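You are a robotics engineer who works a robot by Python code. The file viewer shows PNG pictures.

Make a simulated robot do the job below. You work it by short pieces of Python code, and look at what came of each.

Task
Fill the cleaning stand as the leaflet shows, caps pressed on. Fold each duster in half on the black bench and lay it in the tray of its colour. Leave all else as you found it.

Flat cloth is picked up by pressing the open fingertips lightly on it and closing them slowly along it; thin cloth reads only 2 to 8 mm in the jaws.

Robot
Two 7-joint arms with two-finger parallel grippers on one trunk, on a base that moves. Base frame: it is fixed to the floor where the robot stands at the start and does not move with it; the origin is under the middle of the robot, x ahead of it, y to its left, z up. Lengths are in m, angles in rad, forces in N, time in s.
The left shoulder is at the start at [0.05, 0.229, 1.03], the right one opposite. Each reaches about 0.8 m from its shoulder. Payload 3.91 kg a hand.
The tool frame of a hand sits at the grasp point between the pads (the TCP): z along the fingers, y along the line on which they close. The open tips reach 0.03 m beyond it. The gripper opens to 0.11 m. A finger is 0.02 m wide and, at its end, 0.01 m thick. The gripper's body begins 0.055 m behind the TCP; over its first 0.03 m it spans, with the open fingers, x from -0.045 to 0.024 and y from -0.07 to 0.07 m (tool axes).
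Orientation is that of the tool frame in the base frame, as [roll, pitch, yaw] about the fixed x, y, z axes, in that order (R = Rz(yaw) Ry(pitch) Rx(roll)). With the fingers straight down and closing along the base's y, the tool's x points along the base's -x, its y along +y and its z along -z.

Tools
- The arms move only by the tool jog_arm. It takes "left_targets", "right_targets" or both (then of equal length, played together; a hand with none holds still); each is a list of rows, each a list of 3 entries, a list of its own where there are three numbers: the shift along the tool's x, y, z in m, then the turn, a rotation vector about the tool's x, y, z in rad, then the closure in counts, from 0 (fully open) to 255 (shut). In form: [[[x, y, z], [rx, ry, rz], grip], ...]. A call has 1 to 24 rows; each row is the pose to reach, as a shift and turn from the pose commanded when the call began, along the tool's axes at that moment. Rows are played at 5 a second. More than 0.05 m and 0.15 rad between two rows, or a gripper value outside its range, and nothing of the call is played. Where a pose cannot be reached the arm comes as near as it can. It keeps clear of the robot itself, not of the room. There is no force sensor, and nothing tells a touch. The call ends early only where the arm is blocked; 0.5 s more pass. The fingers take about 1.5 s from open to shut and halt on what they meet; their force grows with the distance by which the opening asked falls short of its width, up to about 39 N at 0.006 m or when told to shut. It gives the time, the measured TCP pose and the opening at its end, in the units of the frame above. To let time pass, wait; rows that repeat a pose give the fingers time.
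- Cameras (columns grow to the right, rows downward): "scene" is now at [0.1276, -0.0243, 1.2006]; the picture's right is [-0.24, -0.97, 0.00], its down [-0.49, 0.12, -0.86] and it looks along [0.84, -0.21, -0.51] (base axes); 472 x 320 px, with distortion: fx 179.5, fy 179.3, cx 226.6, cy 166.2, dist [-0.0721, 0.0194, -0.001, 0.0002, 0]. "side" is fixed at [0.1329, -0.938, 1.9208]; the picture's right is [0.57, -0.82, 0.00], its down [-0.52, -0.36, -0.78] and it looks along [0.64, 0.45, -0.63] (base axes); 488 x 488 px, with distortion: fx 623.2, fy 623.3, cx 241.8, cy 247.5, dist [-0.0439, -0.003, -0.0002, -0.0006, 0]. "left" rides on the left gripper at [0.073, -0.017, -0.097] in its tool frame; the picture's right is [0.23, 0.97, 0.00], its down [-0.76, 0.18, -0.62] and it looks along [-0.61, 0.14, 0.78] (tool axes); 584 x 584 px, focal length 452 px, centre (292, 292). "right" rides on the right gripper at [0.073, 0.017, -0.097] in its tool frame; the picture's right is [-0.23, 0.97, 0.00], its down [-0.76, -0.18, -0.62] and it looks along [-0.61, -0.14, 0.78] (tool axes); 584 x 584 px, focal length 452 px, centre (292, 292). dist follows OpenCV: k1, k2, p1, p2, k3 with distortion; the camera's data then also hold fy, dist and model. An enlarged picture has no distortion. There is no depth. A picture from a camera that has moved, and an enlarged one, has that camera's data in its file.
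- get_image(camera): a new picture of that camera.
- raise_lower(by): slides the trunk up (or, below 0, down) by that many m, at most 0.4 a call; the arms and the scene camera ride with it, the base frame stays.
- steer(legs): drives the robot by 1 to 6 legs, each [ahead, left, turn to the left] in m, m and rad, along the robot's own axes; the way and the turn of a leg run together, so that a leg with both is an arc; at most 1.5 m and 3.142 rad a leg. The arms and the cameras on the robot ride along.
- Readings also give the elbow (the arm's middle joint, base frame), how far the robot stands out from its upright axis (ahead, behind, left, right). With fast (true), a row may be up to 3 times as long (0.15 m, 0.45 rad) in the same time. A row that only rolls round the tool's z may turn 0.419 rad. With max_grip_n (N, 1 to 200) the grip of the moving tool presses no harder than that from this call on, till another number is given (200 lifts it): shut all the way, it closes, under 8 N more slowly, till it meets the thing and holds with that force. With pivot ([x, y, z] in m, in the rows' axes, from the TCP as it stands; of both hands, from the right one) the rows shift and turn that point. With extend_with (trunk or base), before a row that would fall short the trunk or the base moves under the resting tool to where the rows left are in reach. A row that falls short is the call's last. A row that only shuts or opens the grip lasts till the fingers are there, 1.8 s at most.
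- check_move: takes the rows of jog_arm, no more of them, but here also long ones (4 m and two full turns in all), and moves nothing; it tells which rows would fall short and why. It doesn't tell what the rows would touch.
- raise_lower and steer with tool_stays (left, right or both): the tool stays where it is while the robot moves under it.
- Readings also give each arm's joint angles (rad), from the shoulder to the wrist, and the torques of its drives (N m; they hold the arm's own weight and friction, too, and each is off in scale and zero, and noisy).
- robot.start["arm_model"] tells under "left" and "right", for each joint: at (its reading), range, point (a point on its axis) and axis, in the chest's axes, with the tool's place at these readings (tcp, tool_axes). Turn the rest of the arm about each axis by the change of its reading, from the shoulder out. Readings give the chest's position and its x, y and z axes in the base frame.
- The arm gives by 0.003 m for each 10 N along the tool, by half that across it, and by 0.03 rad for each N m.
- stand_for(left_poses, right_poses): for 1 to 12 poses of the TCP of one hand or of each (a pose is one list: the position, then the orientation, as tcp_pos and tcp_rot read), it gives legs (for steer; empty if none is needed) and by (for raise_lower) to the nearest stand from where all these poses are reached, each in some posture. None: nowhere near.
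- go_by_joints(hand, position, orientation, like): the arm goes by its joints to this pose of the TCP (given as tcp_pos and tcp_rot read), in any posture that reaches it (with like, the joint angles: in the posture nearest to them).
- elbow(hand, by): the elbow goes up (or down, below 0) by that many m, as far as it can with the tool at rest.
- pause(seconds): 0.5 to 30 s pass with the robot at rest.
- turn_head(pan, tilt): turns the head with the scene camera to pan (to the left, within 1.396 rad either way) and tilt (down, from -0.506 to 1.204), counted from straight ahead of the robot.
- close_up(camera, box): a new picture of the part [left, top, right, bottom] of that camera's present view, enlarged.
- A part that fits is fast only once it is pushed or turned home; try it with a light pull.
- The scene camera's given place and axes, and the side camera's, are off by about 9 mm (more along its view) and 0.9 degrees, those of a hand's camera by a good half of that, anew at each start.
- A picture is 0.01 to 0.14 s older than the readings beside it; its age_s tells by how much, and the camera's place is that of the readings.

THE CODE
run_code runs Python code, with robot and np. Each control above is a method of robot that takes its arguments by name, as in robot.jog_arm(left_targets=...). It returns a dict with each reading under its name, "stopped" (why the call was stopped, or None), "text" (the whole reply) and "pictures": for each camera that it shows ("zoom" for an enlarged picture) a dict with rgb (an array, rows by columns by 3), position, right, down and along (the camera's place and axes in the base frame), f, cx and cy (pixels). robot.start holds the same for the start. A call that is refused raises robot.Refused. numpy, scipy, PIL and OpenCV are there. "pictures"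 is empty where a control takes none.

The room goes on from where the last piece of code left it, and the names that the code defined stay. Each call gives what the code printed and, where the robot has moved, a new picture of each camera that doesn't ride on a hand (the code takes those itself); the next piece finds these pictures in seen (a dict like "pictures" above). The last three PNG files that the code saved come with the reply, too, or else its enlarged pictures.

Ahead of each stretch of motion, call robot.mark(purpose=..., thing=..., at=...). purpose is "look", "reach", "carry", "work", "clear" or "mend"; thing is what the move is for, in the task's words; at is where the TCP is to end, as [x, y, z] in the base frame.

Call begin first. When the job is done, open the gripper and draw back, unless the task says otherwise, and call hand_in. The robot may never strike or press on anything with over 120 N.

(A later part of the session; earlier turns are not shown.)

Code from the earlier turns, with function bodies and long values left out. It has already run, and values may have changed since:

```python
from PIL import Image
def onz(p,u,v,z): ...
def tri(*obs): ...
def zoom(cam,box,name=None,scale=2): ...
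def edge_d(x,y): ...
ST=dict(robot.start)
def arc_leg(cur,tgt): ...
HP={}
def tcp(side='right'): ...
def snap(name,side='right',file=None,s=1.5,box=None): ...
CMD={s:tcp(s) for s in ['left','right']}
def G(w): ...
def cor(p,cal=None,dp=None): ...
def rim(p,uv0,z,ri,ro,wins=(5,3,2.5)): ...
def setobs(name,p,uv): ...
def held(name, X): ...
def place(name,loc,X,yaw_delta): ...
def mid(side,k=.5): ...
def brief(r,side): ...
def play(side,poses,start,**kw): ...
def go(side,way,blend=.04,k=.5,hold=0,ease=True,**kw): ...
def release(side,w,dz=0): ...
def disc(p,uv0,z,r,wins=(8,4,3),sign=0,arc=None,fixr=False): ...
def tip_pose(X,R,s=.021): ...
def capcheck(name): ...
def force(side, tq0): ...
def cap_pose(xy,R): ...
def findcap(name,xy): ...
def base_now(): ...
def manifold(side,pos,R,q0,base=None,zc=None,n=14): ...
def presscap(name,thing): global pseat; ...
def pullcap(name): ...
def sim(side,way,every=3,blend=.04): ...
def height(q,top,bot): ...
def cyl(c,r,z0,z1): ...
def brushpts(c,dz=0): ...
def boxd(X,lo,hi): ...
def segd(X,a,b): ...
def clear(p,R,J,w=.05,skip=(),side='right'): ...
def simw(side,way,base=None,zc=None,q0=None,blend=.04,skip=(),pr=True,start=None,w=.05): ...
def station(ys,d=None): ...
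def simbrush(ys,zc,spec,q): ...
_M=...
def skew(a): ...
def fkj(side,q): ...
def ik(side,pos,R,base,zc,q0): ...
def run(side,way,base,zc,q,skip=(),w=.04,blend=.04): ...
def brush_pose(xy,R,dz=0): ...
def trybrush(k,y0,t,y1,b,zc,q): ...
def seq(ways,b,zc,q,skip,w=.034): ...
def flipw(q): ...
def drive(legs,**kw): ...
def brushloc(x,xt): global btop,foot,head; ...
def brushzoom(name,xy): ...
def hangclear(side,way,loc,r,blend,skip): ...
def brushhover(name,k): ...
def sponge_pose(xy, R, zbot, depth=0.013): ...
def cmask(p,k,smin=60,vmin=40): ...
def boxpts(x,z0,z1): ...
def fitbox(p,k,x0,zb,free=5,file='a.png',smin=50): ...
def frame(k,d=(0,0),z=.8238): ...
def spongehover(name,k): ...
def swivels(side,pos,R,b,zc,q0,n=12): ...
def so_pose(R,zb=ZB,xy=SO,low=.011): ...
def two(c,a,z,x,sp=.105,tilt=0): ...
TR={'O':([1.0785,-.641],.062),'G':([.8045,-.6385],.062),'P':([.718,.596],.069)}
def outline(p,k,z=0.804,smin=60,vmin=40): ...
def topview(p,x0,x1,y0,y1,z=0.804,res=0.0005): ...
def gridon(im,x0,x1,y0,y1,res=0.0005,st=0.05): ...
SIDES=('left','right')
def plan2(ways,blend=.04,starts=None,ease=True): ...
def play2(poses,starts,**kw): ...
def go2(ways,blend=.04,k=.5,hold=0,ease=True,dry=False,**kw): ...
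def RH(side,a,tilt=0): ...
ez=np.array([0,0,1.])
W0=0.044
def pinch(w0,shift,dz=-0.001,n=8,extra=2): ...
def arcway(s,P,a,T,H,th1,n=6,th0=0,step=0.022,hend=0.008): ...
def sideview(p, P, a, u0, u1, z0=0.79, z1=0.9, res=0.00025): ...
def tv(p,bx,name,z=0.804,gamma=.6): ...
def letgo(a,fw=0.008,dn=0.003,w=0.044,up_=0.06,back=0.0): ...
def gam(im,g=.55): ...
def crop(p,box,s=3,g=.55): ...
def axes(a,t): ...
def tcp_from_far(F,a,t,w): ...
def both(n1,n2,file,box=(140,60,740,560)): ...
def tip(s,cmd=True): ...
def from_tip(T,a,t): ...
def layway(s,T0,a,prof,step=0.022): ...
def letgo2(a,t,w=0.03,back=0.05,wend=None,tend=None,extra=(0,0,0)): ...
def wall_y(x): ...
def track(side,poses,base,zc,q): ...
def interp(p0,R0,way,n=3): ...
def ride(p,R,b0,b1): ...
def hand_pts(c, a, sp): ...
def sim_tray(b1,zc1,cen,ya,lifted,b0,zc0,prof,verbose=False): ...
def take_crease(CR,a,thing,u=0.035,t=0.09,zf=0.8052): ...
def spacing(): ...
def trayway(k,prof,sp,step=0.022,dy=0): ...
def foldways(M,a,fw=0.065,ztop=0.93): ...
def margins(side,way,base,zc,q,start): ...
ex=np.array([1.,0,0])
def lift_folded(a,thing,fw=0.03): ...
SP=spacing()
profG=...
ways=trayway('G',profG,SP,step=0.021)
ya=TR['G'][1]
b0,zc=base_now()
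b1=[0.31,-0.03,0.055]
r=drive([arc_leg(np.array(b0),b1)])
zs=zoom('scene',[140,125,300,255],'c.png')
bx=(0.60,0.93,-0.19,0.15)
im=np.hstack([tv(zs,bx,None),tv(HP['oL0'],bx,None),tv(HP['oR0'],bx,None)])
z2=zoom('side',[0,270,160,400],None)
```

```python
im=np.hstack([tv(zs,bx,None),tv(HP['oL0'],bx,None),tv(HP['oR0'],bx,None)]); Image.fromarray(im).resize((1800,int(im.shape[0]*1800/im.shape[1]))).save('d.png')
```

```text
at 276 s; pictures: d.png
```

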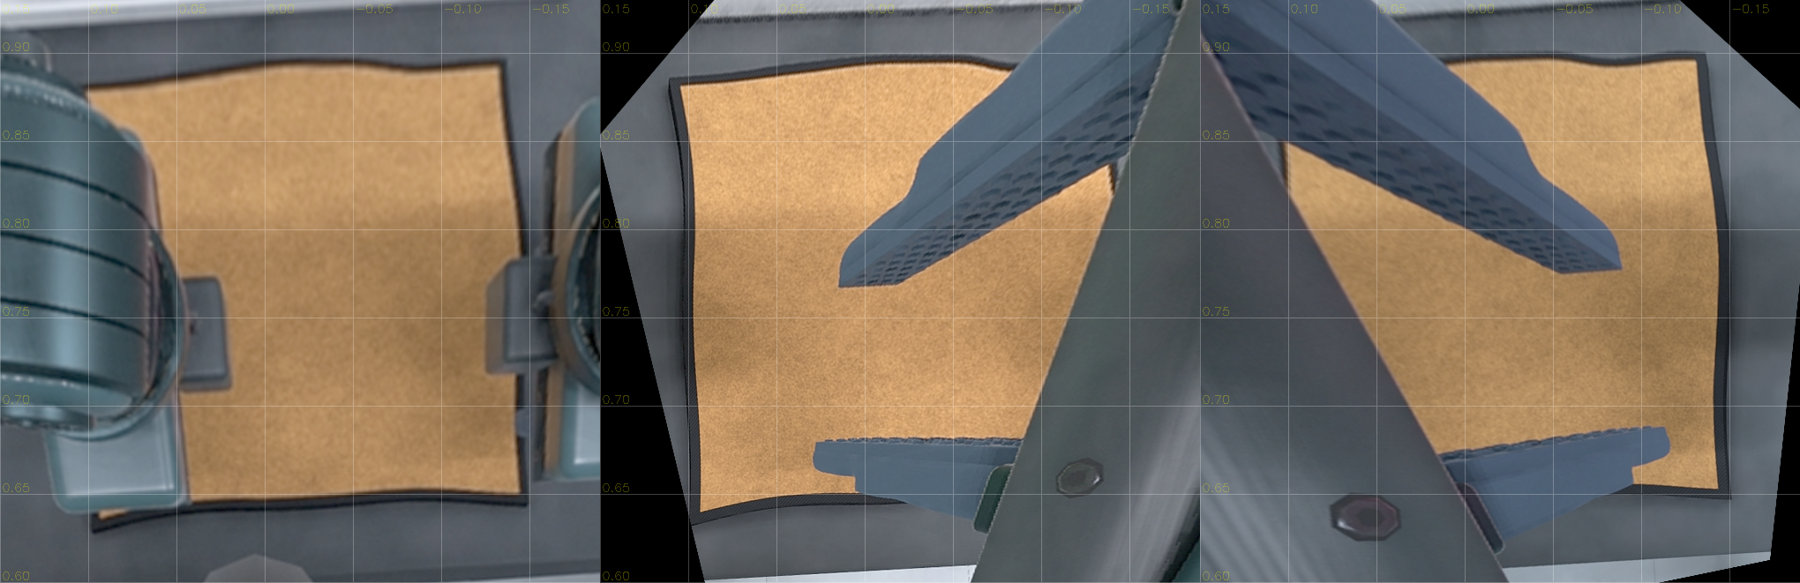

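```python
MO={'left':np.array([0.7605,0.071,0]),'right':np.array([0.771,-0.118,0])}; aO=0.054
W=foldways(MO,aO)
for s in SIDES: print(s,margins(s,sum(W[s],[]),*base_now(),np.array(ST[s+'_joint angles']),tcp(s))[1])
ways={s:[(MO[s]+ez*0.87,RH(s,aO),G(W0),0.04)]+W[s][0][1:] for s in SIDES}
robot.mark(purpose='reach',thing='orange duster',at=ways['right'][-1][0].tolist())
r=go2(ways,blend=.025)
r=pinch(W0,np.zeros(3),dz=-0.0005,n=6,extra=0)
snap('oL2','left'); snap('oR2','right'); both('oL2','oR2','b.png',box=(0,0,876,600)); zs=zoom('scene',[140,125,300,255],None)
bx=(0.62,0.92,-0.19,0.15)
im=np.vstack([tv(zs,bx,None),tv(HP['oL2'],bx,None),tv(HP['oR2'],bx,None)]); Image.fromarray(im).save('a.png')
```

```text
left {'err': 0.0002, 'mg': 0.32, 'j': 3, 'wall': 0.462, 'elz': 1.03, 'wr': 0.29}
right {'err': 0.0002, 'mg': 0.24, 'j': 3, 'wall': 0.952, 'elz': 1.04, 'wr': 0.3}
left t 278.0 pos [0.7588, 0.0714, 0.833] w 0.0442 q [1.178, 0.422, -1.466, 1.59, 1.213, -1.518, -0.417] elbow [0.6051, 0.3316, 1.0459] chest z 1.156 stopped None
  err [-0.0017  0.0004  0.0022] [ 0.001  -0.0005  0.0022] tq [11.18, -0.45, 4.08, 1.07, -0.08, 0.11, 0.0]
right t 278.0 pos [0.7708, -0.1193, 0.8345] w 0.0441 q [1.182, 0.555, -1.47, 1.656, 1.232, -1.492, -0.466] elbow [0.6329, -0.3842, 1.0547] chest z 1.156 stopped None
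  err [-0.0002 -0.0013  0.0037] [ 0.0031 -0.0014 -0.0002] tq [10.73, -0.7, 2.94, 1.24, -0.26, 0.15, 0.02]
left t 285.4 pos [0.7601, 0.071, 0.8336] w 0.007 q [1.176, 0.426, -1.463, 1.59, 1.213, -1.511, -0.424] elbow [0.6064, 0.3293, 1.0456] chest z 1.1557 stopped None
  err [-0.0004  0.      0.0033] [-0.0068 -0.004  -0.0028] tq [10.98, 1.09, 3.61, 1.13, 0.01, -0.23, 0.0]
right t 285.4 pos [0.7709, -0.1191, 0.8345] w 0.0065 q [1.18, 0.557, -1.47, 1.663, 1.227, -1.489, -0.468] elbow [0.6318, -0.3845, 1.0534] chest z 1.1557 stopped None
  err [-0.0001 -0.0011  0.0042] [ 0.0035 -0.0084  0.0048] tq [11.24, -0.41, 2.93, 1.29, -0.26, -0.09, 0.05]
at 285 s; pictures: scene, side, b.png, a.png
```

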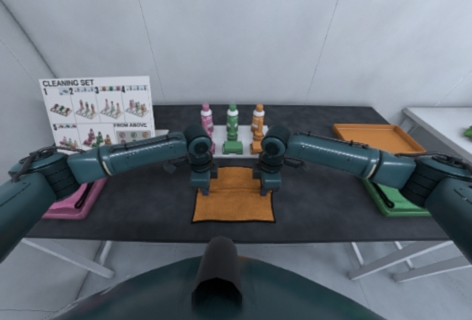

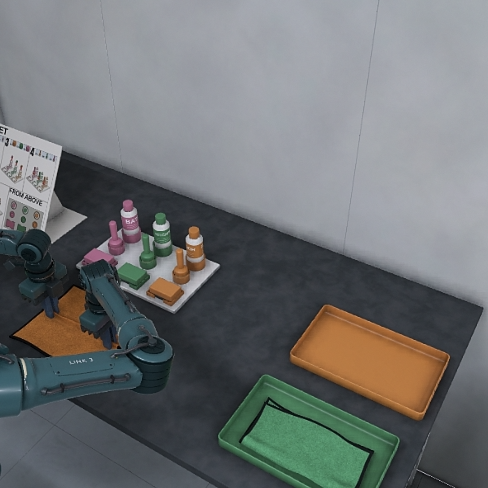

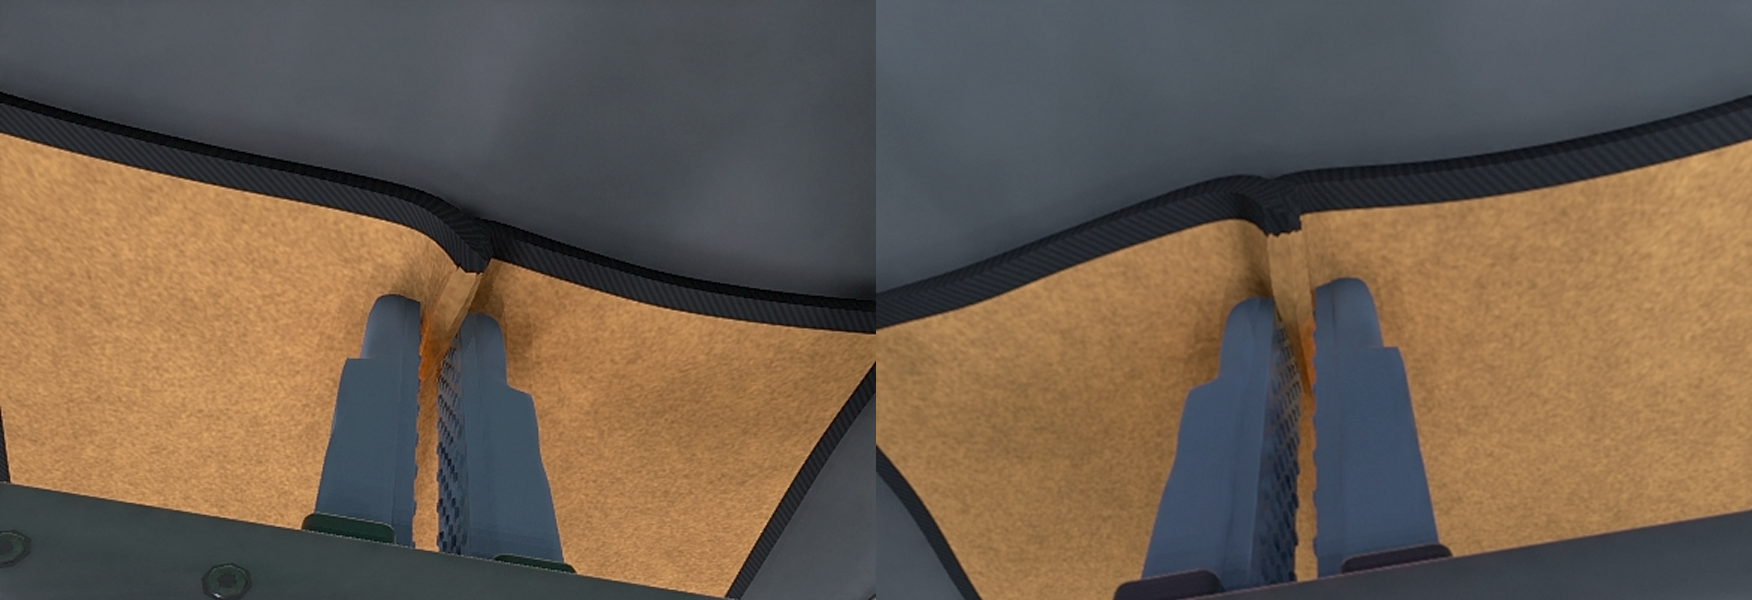

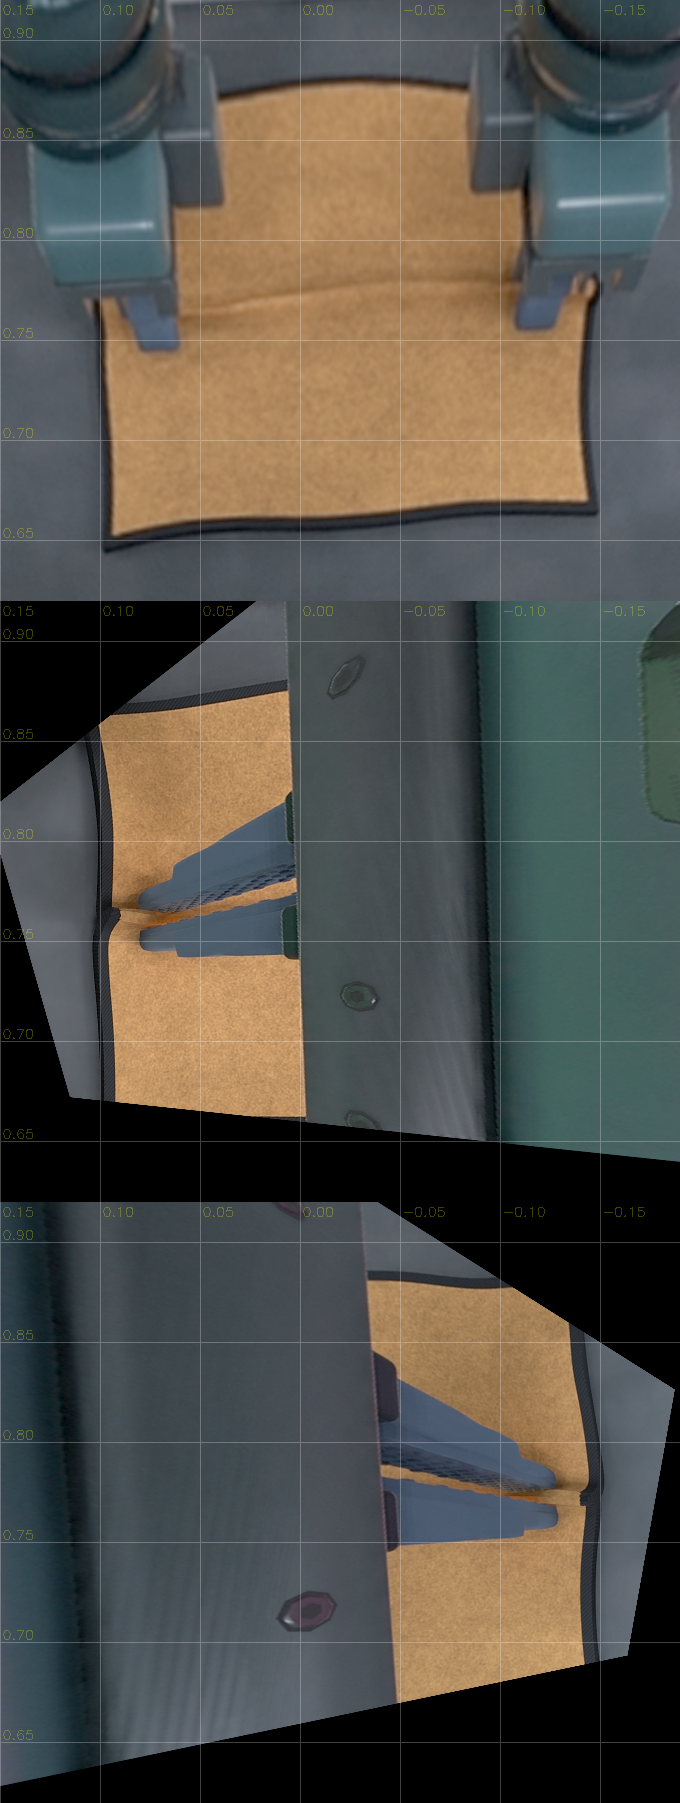

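```python
ways={s:W[s][1] for s in SIDES}
robot.mark(purpose='work',thing='orange duster',at=W['right'][2][-1][0].tolist())
r=go2(ways,blend=.025,k=0)
if min(ST['left_width'],ST['right_width'])>0.003:
    r=go2({s:W[s][2] for s in SIDES},blend=.015,k=0)
    robot.mark(purpose='clear',thing='orange duster',at=(CMD['right'][0]+ez*0.05-0.015*ex).tolist())
    r=letgo2(aO,0.55,w=0.03,back=0.05,wend=0.044,tend=0.42)
snap('oL4','left'); snap('oR4','right'); both('oL4','oR4','b.png',box=(0,0,876,600)); zs=zoom('scene',[140,140,300,260],None)
bx=(0.64,0.84,-0.19,0.15)
im=np.vstack([tv(zs,bx,None,z=0.808),tv(HP['oL4'],bx,None,z=0.808),tv(HP['oR4'],bx,None,z=0.808)]); Image.fromarray(im).save('a.png')
```

```text
left t 287.9 pos [0.8141, 0.0746, 0.9564] w 0.004 q [1.386, 0.457, -1.403, 1.728, 1.087, -1.562, -0.344] elbow [0.6179, 0.3392, 1.105] chest z 1.1566 stopped None
  err [-0.0013  0.0006 -0.0011] [ 0.     -0.0006  0.0012] tq [14.59, 0.57, 6.45, 0.94, -0.36, -0.05, -0.01]
right t 287.9 pos [0.8258, -0.115, 0.9574] w 0.004 q [1.384, 0.597, -1.401, 1.798, 1.11, -1.532, -0.394] elbow [0.6472, -0.3945, 1.1083] chest z 1.1566 stopped None
  err [-0.0001  0.     -0.0001] [-0.0019 -0.0027  0.0018] tq [13.82, -1.06, 5.03, 1.26, -0.66, 0.16, 0.08]
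left t 290.8 pos [0.6761, 0.0654, 0.8402] w 0.004 q [1.108, 0.536, -1.703, 2.197, 0.487, -1.592, 0.138] elbow [0.5798, 0.3597, 1.0289] chest z 1.1541 stopped None
  err [-0.0012 -0.0011 -0.0008] [-0.      0.0004 -0.0008] tq [10.92, 0.2, 5.08, 2.21, -0.34, -0.21, -0.04]
right t 290.8 pos [0.6884, -0.1236, 0.8406] w 0.004 q [1.079, 0.712, -1.682, 2.272, 0.452, -1.525, 0.073] elbow [0.6001, -0.4276, 1.0349] chest z 1.1541 stopped None
  err [ 0.0006 -0.0011 -0.0004] [ 0.001  -0.0005 -0.0012] tq [9.69, 0.36, 3.53, 2.79, -0.65, -0.17, -0.01]
left t 292.4 pos [0.6617, 0.067, 0.8901] w 0.0441 q [1.178, 0.545, -1.559, 2.274, 0.768, -1.688, 0.098] elbow [0.5892, 0.3645, 1.0489] chest z 1.1541 stopped None
  err [-0.0006  0.0013 -0.0003] [-0.0019 -0.0027 -0.0018] tq [10.75, -0.44, 5.04, 1.72, -0.36, -0.05, 0.01]
right t 292.4 pos [0.6711, -0.1245, 0.8895] w 0.0439 q [1.166, 0.721, -1.546, 2.353, 0.763, -1.628, 0.031] elbow [0.6075, -0.4302, 1.0599] chest z 1.1541 stopped None
  err [-0.0017 -0.0012 -0.0009] [-0.0009 -0.0016  0.0008] tq [9.87, -0.54, 3.94, 2.25, -0.44, 0.15, 0.0]
at 292 s; pictures: scene, side, b.png, a.png
```

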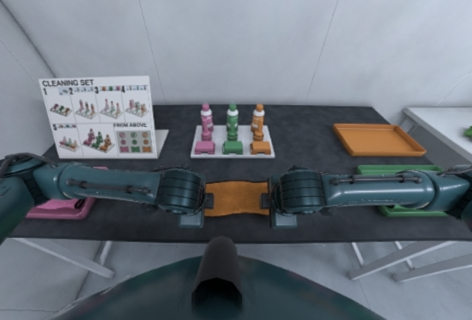

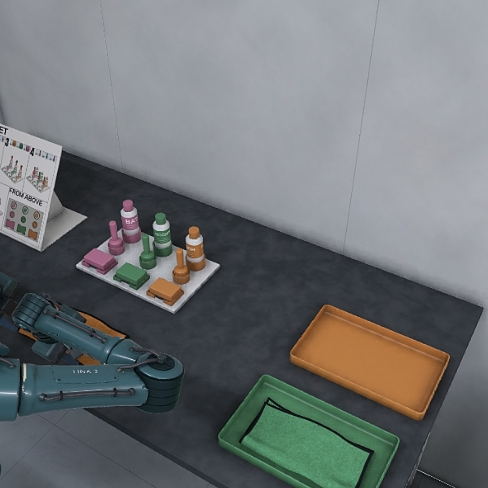

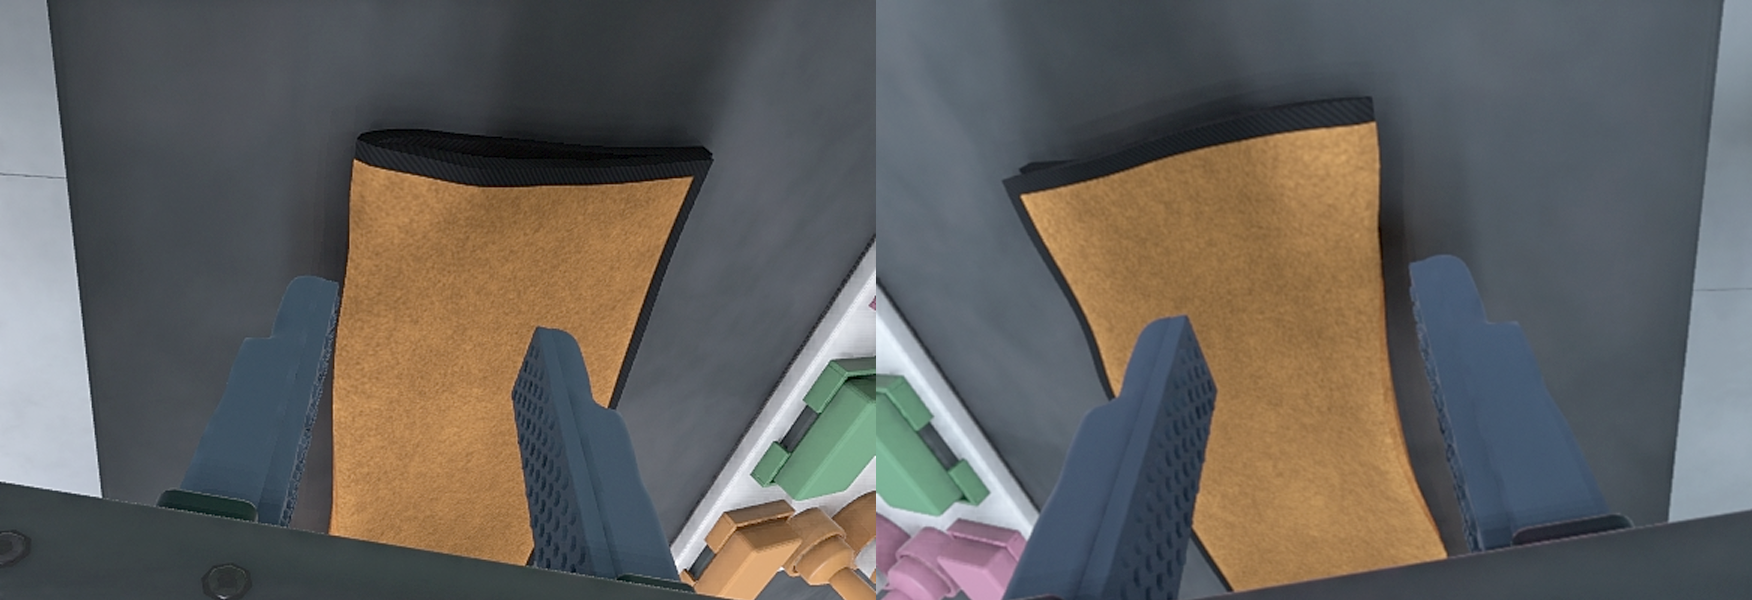

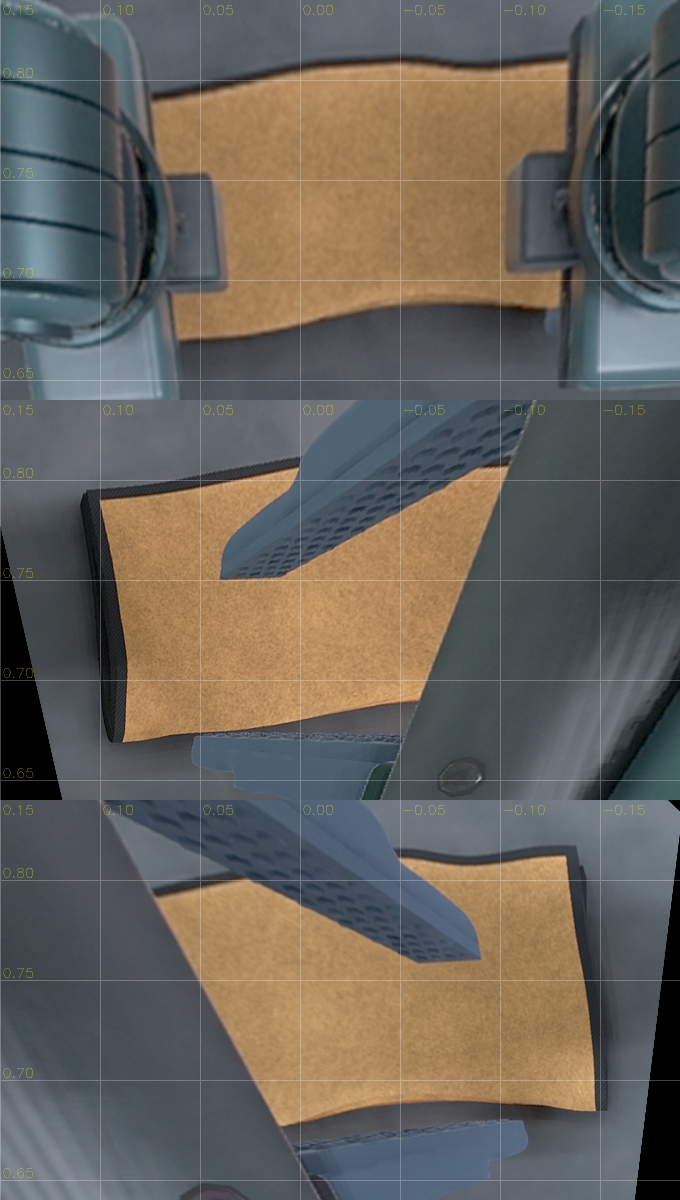

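```python
a=0.08; ex=np.array([np.cos(a),np.sin(a),0])
CR={'left':np.array([0.671,0.065,0]),'right':np.array([0.6865,-0.123,0])}
b0,zc=base_now(); lifted={}
for s in SIDES:
    T=CR[s]+0.033*ex
    way=[(from_tip(T+ez*0.806,a,0.09),RH(s,a,.09)),(from_tip(T+ez*0.966+ex*0.065,a,0.3),RH(s,a,.3))]
    q,e,_=track(s,interp(*tcp(s),way),b0,zc,np.array(ST[s+'_joint angles'])); lifted[s]=(way[-1],q); print(s,q.round(2),e)
def simO(b1,zc1,t0,t1):
    prof=[(0.05,0.955,t0),(0.05,0.917,t0),(0.025,0.903,t0),(-0.005,0.87,(t0+t1)/2),(-0.04,0.832,t1),(-0.049,0.8195,t1)]
    ws=trayway('O',prof,0.189); out=[]
    for s in SIDES:
        (p,R),q=lifted[s]; p,R=ride(p,R,b0,b1); p=p+ez*(zc1-zc)
        q,e,o=track(s,interp(p,R,ws[s],2),b1,zc1,q)
        lim=_M[s][5]; mg=np.min([np.minimum(qq-lim[:,0],lim[:,1]-qq) for qq,J in o],axis=0)
        out.append((round(float(e),3),round(float(mg.min()),2),int(mg.argmin()),round(float(min(qq[3] for qq,J in o)),2)))
    return out
for x,y,h in [(0.44,-0.55,0.0),(0.46,-0.55,0.0),(0.46,-0.55,-0.12),(0.46,-0.52,-0.15),(0.475,-0.53,-0.1)]:
    for t0 in (0.45,0.6):
        print(x,y,h,'edge %.3f'%edge_d(x,y),'leg %.3f'%np.hypot(x-.698,y+.808),t0,simO([x,y,h],zc,t0,0.58))
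```

```text
left [ 1.42  0.49 -1.33  1.91  1.2  -1.72 -0.21] 0.00011605578237372256
right [ 1.43  0.64 -1.34  1.96  1.23 -1.66 -0.32] 0.00011673268242218441
0.44 -0.55 0.0 edge 0.198 leg 0.365 0.45 [(0.0, 0.32, 5, 0.73), (0.0, 0.38, 5, 1.02)]
0.44 -0.55 0.0 edge 0.198 leg 0.365 0.6 [(0.0, 0.32, 5, 0.95), (0.0, 0.39, 5, 1.21)]
0.46 -0.55 0.0 edge 0.178 leg 0.351 0.45 [(0.0, 0.32, 5, 0.91), (0.0, 0.38, 5, 1.16)]
0.46 -0.55 0.0 edge 0.178 leg 0.351 0.6 [(0.0, 0.32, 5, 1.09), (0.0, 0.39, 5, 1.33)]
0.46 -0.55 -0.12 edge 0.178 leg 0.351 0.45 [(0.0, 0.32, 5, 1.12), (0.0, 0.39, 5, 0.96)]
0.46 -0.55 -0.12 edge 0.178 leg 0.351 0.6 [(0.0, 0.32, 5, 1.27), (0.0, 0.39, 5, 1.16)]
0.46 -0.52 -0.15 edge 0.176 leg 0.374 0.45 [(0.0, 0.31, 5, 1.08), (0.0, 0.39, 5, 0.91)]
0.46 -0.52 -0.15 edge 0.176 leg 0.374 0.6 [(0.0, 0.32, 5, 1.23), (0.0, 0.4, 5, 1.12)]
0.475 -0.53 -0.1 edge 0.161 leg 0.356 0.45 [(0.0, 0.31, 5, 1.12), (0.0, 0.39, 5, 1.11)]
0.475 -0.53 -0.1 edge 0.161 leg 0.356 0.6 [(0.0, 0.32, 5, 1.27), (0.0, 0.4, 5, 1.29)]
at 292 s; pictures: none, as the robot has not moved
```

```python
r=take_crease(CR,a,'orange duster')
if min(ST['left_width'],ST['right_width'])>0.003:
    ways={}
    for s in SIDES:
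        p=CMD[s][0]; ways[s]=[(p+ez*0.04+ex*0.005,RH(s,a,0.09),None,0.022),(p+ez*0.11+ex*0.05,RH(s,a,0.2),None,0.035),(p+ez*0.168+ex*0.065,RH(s,a,0.33),None,0.035)]
    robot.mark(purpose='carry',thing='orange duster',at=ways['right'][-1][0].tolist())
    r=go2(ways,blend=.03,k=0)
snap('oL7','left'); snap('oR7','right'); both('oL7','oR7','b.png',box=(0,0,876,600)); zs=zoom('scene',[150,120,300,240],'c.png'); z2=zoom('side',[0,220,180,400],'a.png')
```

```text
left t 294.0 pos [0.6807, 0.0638, 0.8338] w 0.0443 q [1.124, 0.513, -1.524, 1.96, 1.052, -1.552, -0.105] elbow [0.5894, 0.3533, 1.0338] chest z 1.1547 stopped None
  err [-0.0007 -0.002   0.0014] [ 0.0043 -0.0033  0.0012] tq [10.5, -0.12, 4.36, 1.95, 0.02, 0.0, 0.04]
right t 294.0 pos [0.6982, -0.1222, 0.8345] w 0.044 q [1.14, 0.67, -1.529, 2.014, 1.075, -1.489, -0.236] elbow [0.6119, -0.4145, 1.0477] chest z 1.1547 stopped None
  err [ 0.0013 -0.      0.0021] [ 0.0014 -0.0055  0.0008] tq [9.97, -1.07, 3.25, 1.93, -0.24, 0.29, 0.06]
left t 296.2 pos [0.6974, 0.066, 0.8361] w 0.0085 q [1.138, 0.504, -1.506, 1.901, 1.082, -1.539, -0.162] elbow [0.5907, 0.3506, 1.0391] chest z 1.1544 stopped None
  err [-0.0024 -0.0013  0.0025] [-0.0013  0.0043 -0.0018] tq [11.94, 2.48, 5.04, 0.49, -0.74, 0.03, -0.06]
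right t 296.2 pos [0.7142, -0.1203, 0.8367] w 0.0075 q [1.152, 0.651, -1.513, 1.95, 1.108, -1.482, -0.288] elbow [0.617, -0.4094, 1.0489] chest z 1.1544 stopped None
  err [-0.0011  0.0004  0.0031] [0.0026 0.0046 0.0018] tq [11.53, 0.04, 3.73, 0.03, -1.05, 0.22, -0.02]
left t 298.1 pos [0.7626, 0.0707, 1.0011] w 0.0048 q [1.422, 0.483, -1.321, 1.911, 1.175, -1.726, -0.209] elbow [0.6203, 0.3474, 1.1184] chest z 1.1562 stopped None
  err [-0.002  -0.0018 -0.0005] [ 0.001   0.0005 -0.0008] tq [13.66, 1.25, 5.94, 0.79, -0.41, -0.13, 0.05]
right t 298.1 pos [0.7811, -0.1154, 1.0019] w 0.0044 q [1.443, 0.632, -1.339, 1.953, 1.216, -1.655, -0.328] elbow [0.6412, -0.4047, 1.127] chest z 1.1562 stopped None
  err [0.001  0.0001 0.0003] [-0.0022  0.0022 -0.0002] tq [12.85, -1.1, 4.82, 0.6, -0.6, -0.01, 0.04]
at 300 s; pictures: scene, side, b.png, c.png, a.png
```

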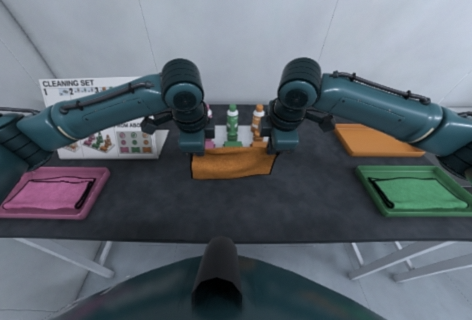

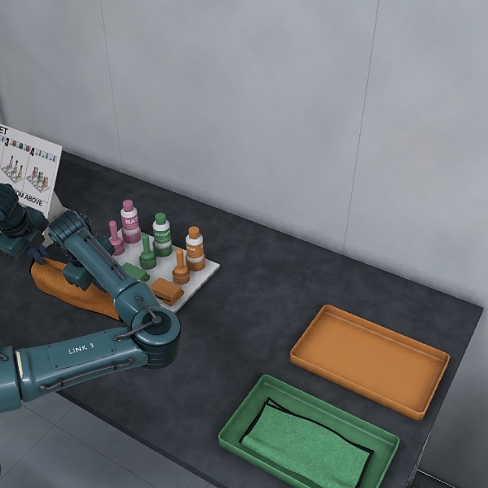

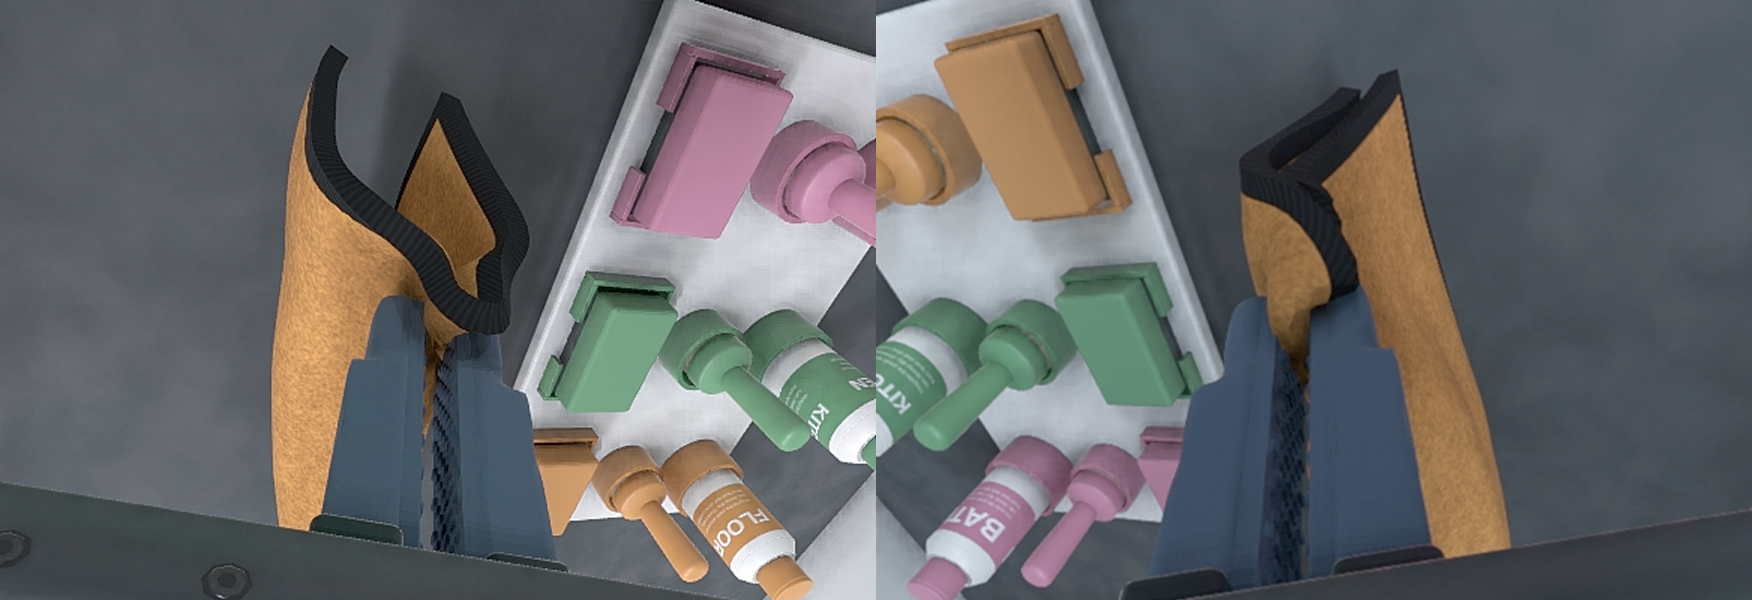

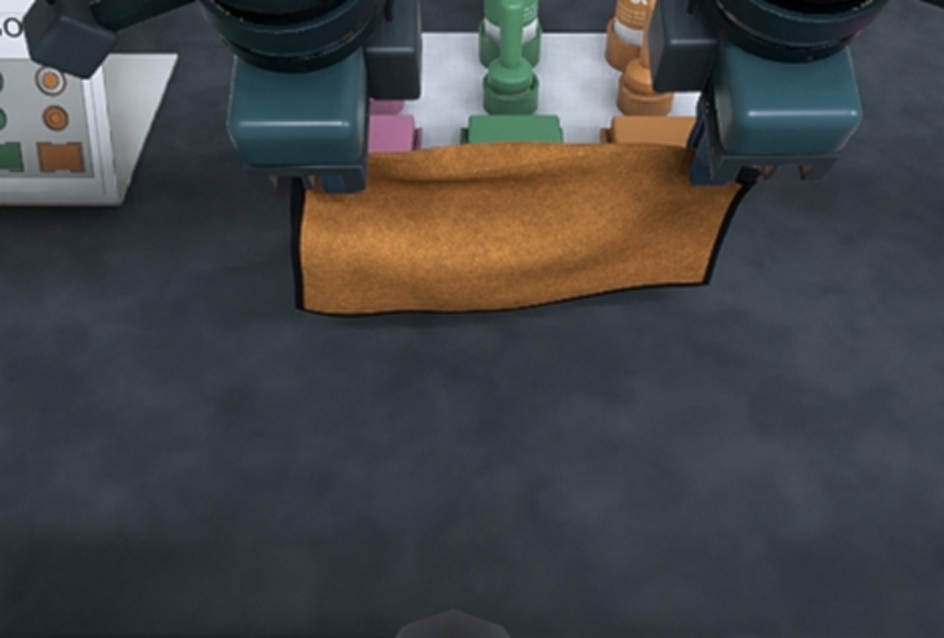

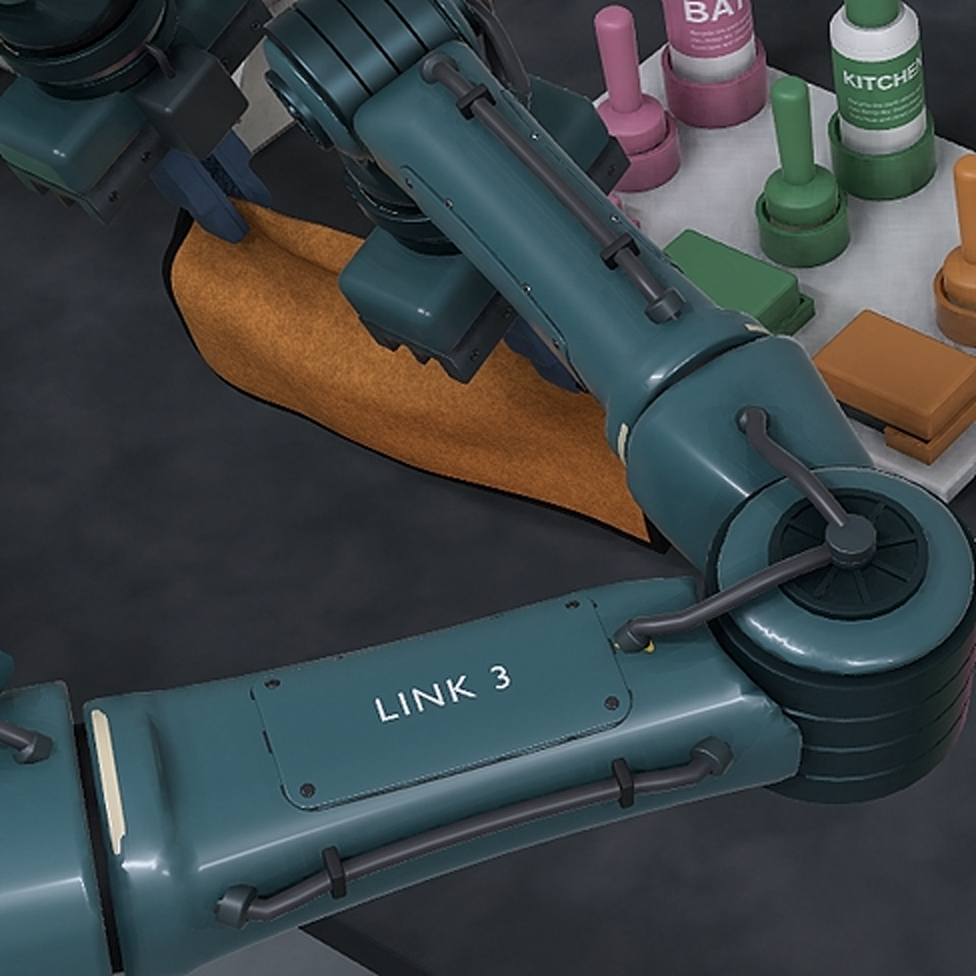

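```python
b0,zc=base_now(); b1=[0.445,-0.55,-0.04]
robot.mark(purpose='carry',thing='orange duster',at=ride(*tcp('right'),b0,b1)[0].tolist())
r=drive([arc_leg(np.array(b0),b1)]); brief(r,'left'); print(r['stands out'])
snap('oL7','left'); snap('oR7','right'); both('oL7','oR7','b.png',box=(0,0,876,600)); zs=zoom('scene',[150,110,300,240],'c.png'); z2=zoom('side',[270,250,470,450],'a.png')
```

```text
base [ 0.4468 -0.553  -0.0367] edge 0.191 None
right t 304.8 pos [0.9103, -0.686, 1.0005] w 0.0044 q [1.442, 0.634, -1.339, 1.957, 1.216, -1.655, -0.33] elbow [0.7419, -0.958, 1.126] chest z 1.1567 stopped None
left t 304.8 pos [0.9116, -0.4976, 1.0011] w 0.0048 q [1.421, 0.485, -1.321, 1.908, 1.175, -1.724, -0.209] elbow [0.7903, -0.2105, 1.1192] chest z 1.1567 stopped None
[0.503, 0.295, 0.419, 0.46]
at 305 s; pictures: scene, side, b.png, c.png, a.png
```

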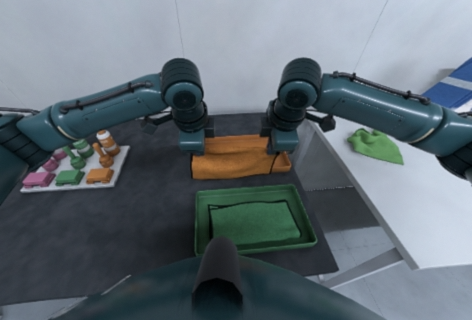

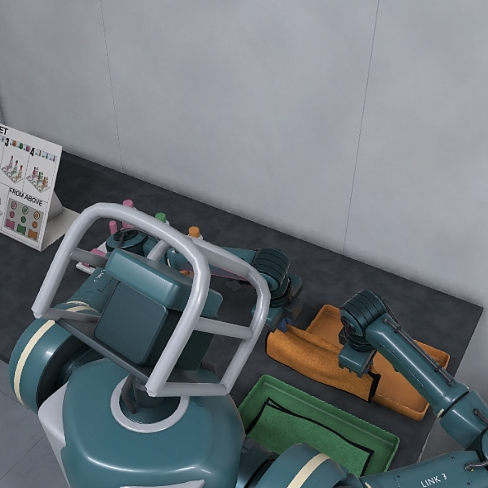

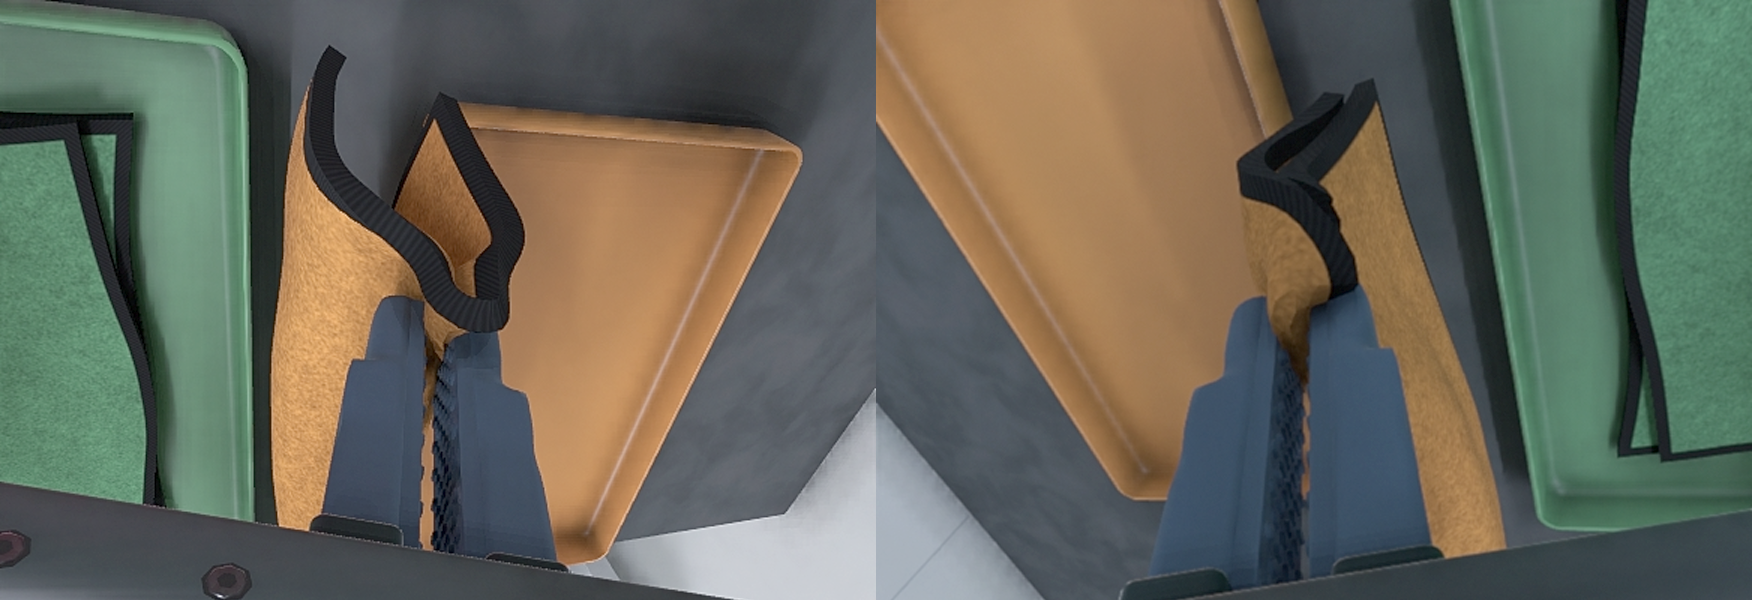

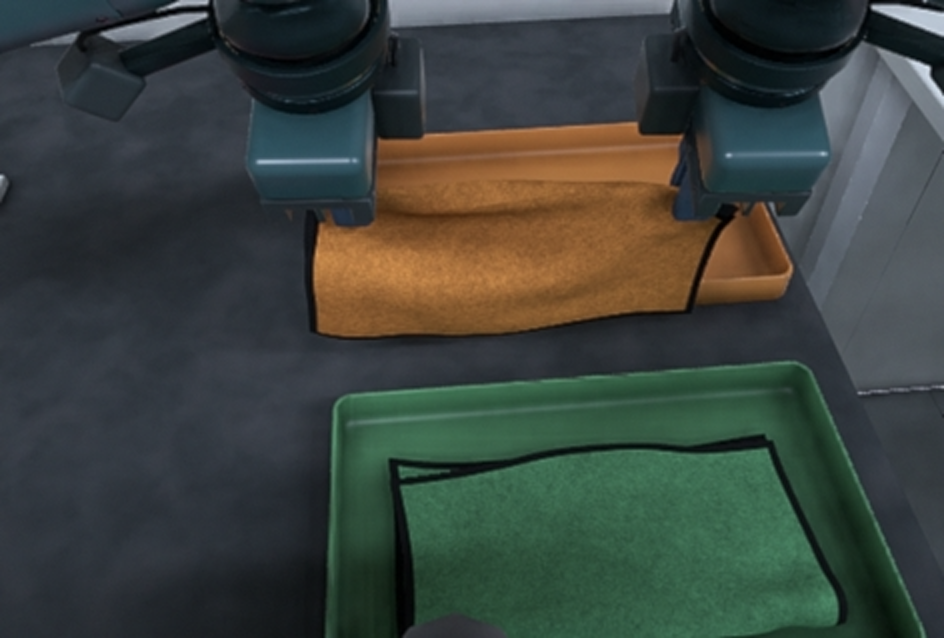

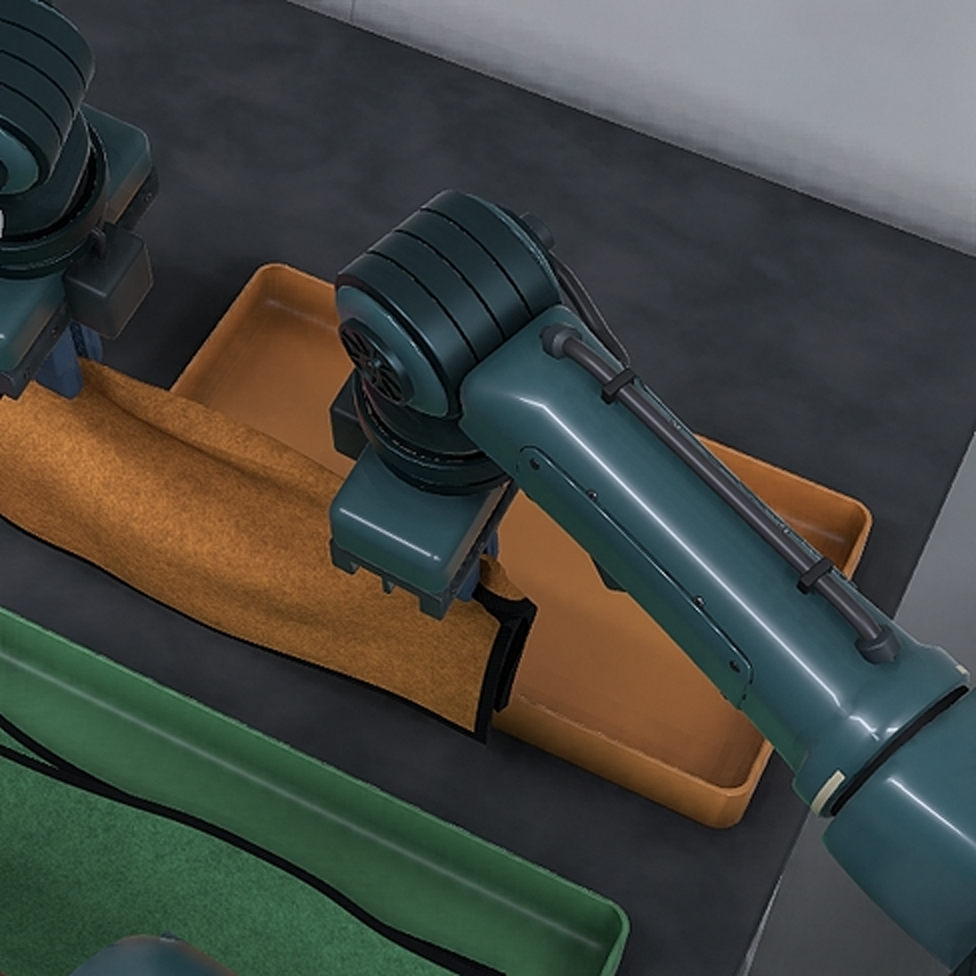

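```python
cz,cs,cl,cr=cor(zs),cor(z2),cor(HP['oL7']),cor(HP['oR7'])
print('near right',tri((cz,690,312),(cs,483,740),(cr,490,82)))
print('far right',tri((cs,501,709),(cr,457,95)))
print('near left',tri((cz,313,331),(cl,338,52)))
print('far left',[onz(cl,449,96,z).round(3) for z in (0.86,0.87,0.88)])
print('tips',tip('left'),tip('right')); SP=spacing(); print(SP)
profO=[(-0.06,0.972,0.45),(0.066,0.955,0.55),(0.068,0.918,0.55),(0.035,0.904,0.55),(-0.003,0.87,0.55),(-0.039,0.832,0.55),(-0.048,0.8195,0.55)]
ways=trayway('O',profO,SP,step=0.021)
for s in SIDES:
    ways[s][0]=ways[s][0][:3]+(0.036,); ways[s][1]=ways[s][1][:3]+(0.032,)
    print(s,margins(s,ways[s],*base_now(),np.array(ST[s+'_joint angles']),tcp(s))[1])
_=go2(ways,blend=.014,k=0,dry=True)
```

```text
near right (array([ 0.9327, -0.7071,  0.8586]), [0.0019, 0.0006, 0.0014])
far right (array([ 0.9395, -0.7087,  0.8751]), [0.0006, 0.0006])
near left (array([ 0.9174, -0.4609,  0.8652]), [0.0011, 0.0011])
far left [array([ 0.959, -0.47 ,  0.86 ]), array([ 0.955, -0.468,  0.87 ]), array([ 0.951, -0.466,  0.88 ])]
tips [ 0.921  -0.4978  0.9733] [ 0.9198 -0.6861  0.9728]
0.18834410827376882
left {'err': 0.0001, 'mg': 0.31, 'j': 5, 'wall': 1.064, 'elz': 1.05, 'wr': 0.42}
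right {'err': 0.0001, 'mg': 0.41, 'j': 5, 'wall': 1.536, 'elz': 1.06, 'wr': 0.45}
17 rows
every row is in reach
at 305 s; pictures: scene, side
```

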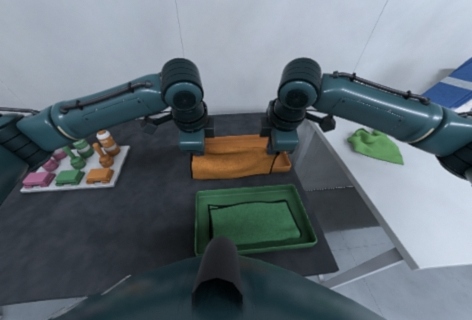

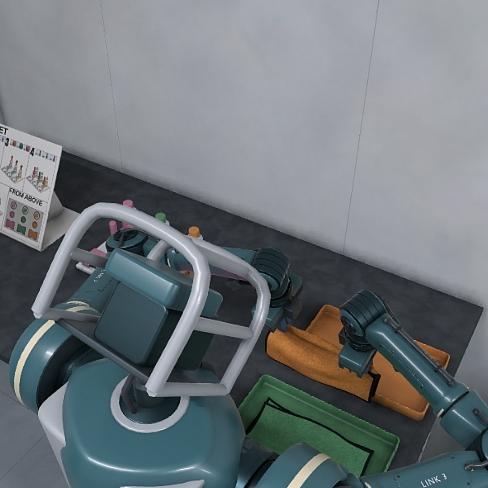

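```python
ways=trayway('O',[(-0.05,0.972,0.45),(0.066,0.952,0.55)],SP,step=0.035,dy=-0.005)
lay=trayway('O',profO[2:],SP,step=0.02,dy=-0.005)
robot.mark(purpose='carry',thing='orange duster',at=lay['right'][-1][0].tolist())
r=go2(ways,blend=.04,k=0)
if min(ST['left_width'],ST['right_width'])>0.003:
    r=go2(lay,blend=.014,k=0)
snap('oL8','left'); snap('oR8','right'); both('oL8','oR8','b.png',box=(0,0,876,600)); z2=zoom('side',[270,250,470,450],'a.png')
```

```text
left t 307.6 pos [1.1217, -0.5487, 0.9768] w 0.0048 q [1.461, 0.058, -1.405, 0.904, 0.939, -1.306, -0.593] elbow [0.8145, -0.34, 1.1265] chest z 1.1572 stopped None
  err [-0.0013 -0.0009 -0.0002] [-0.0011  0.0023 -0.0018] tq [18.35, 0.87, 4.49, 0.88, -0.61, 0.1, 0.03]
right t 307.6 pos [1.1323, -0.7359, 0.9793] w 0.0044 q [1.435, 0.391, -1.354, 1.052, 1.082, -1.187, -0.981] elbow [0.7776, -0.8955, 1.12] chest z 1.1572 stopped None
  err [-0.0025 -0.0001  0.0023] [-0.0032  0.0032 -0.0022] tq [17.37, -0.23, 4.25, 1.15, -0.63, 0.49, 0.01]
left t 310.7 pos [1.0077, -0.5553, 0.8457] w 0.0048 q [1.216, 0.222, -1.559, 1.407, 0.695, -1.328, -0.171] elbow [0.7953, -0.2897, 1.0514] chest z 1.1566 stopped None
  err [-0.0015 -0.0003  0.0012] [ 0.003   0.0006 -0.0028] tq [14.61, 0.77, 5.14, 1.22, -0.31, -0.34, 0.02]
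right t 310.7 pos [1.019, -0.7441, 0.8449] w 0.0044 q [1.162, 0.658, -1.464, 1.574, 0.798, -1.082, -0.6] elbow [0.72, -0.9645, 1.0552] chest z 1.1566 stopped None
  err [-0.0021 -0.0011  0.0004] [-0.0011  0.0023 -0.0022] tq [14.24, 0.43, 5.18, 1.39, -0.63, 0.1, -0.03]
at 311 s; pictures: scene, side, b.png, a.png
```

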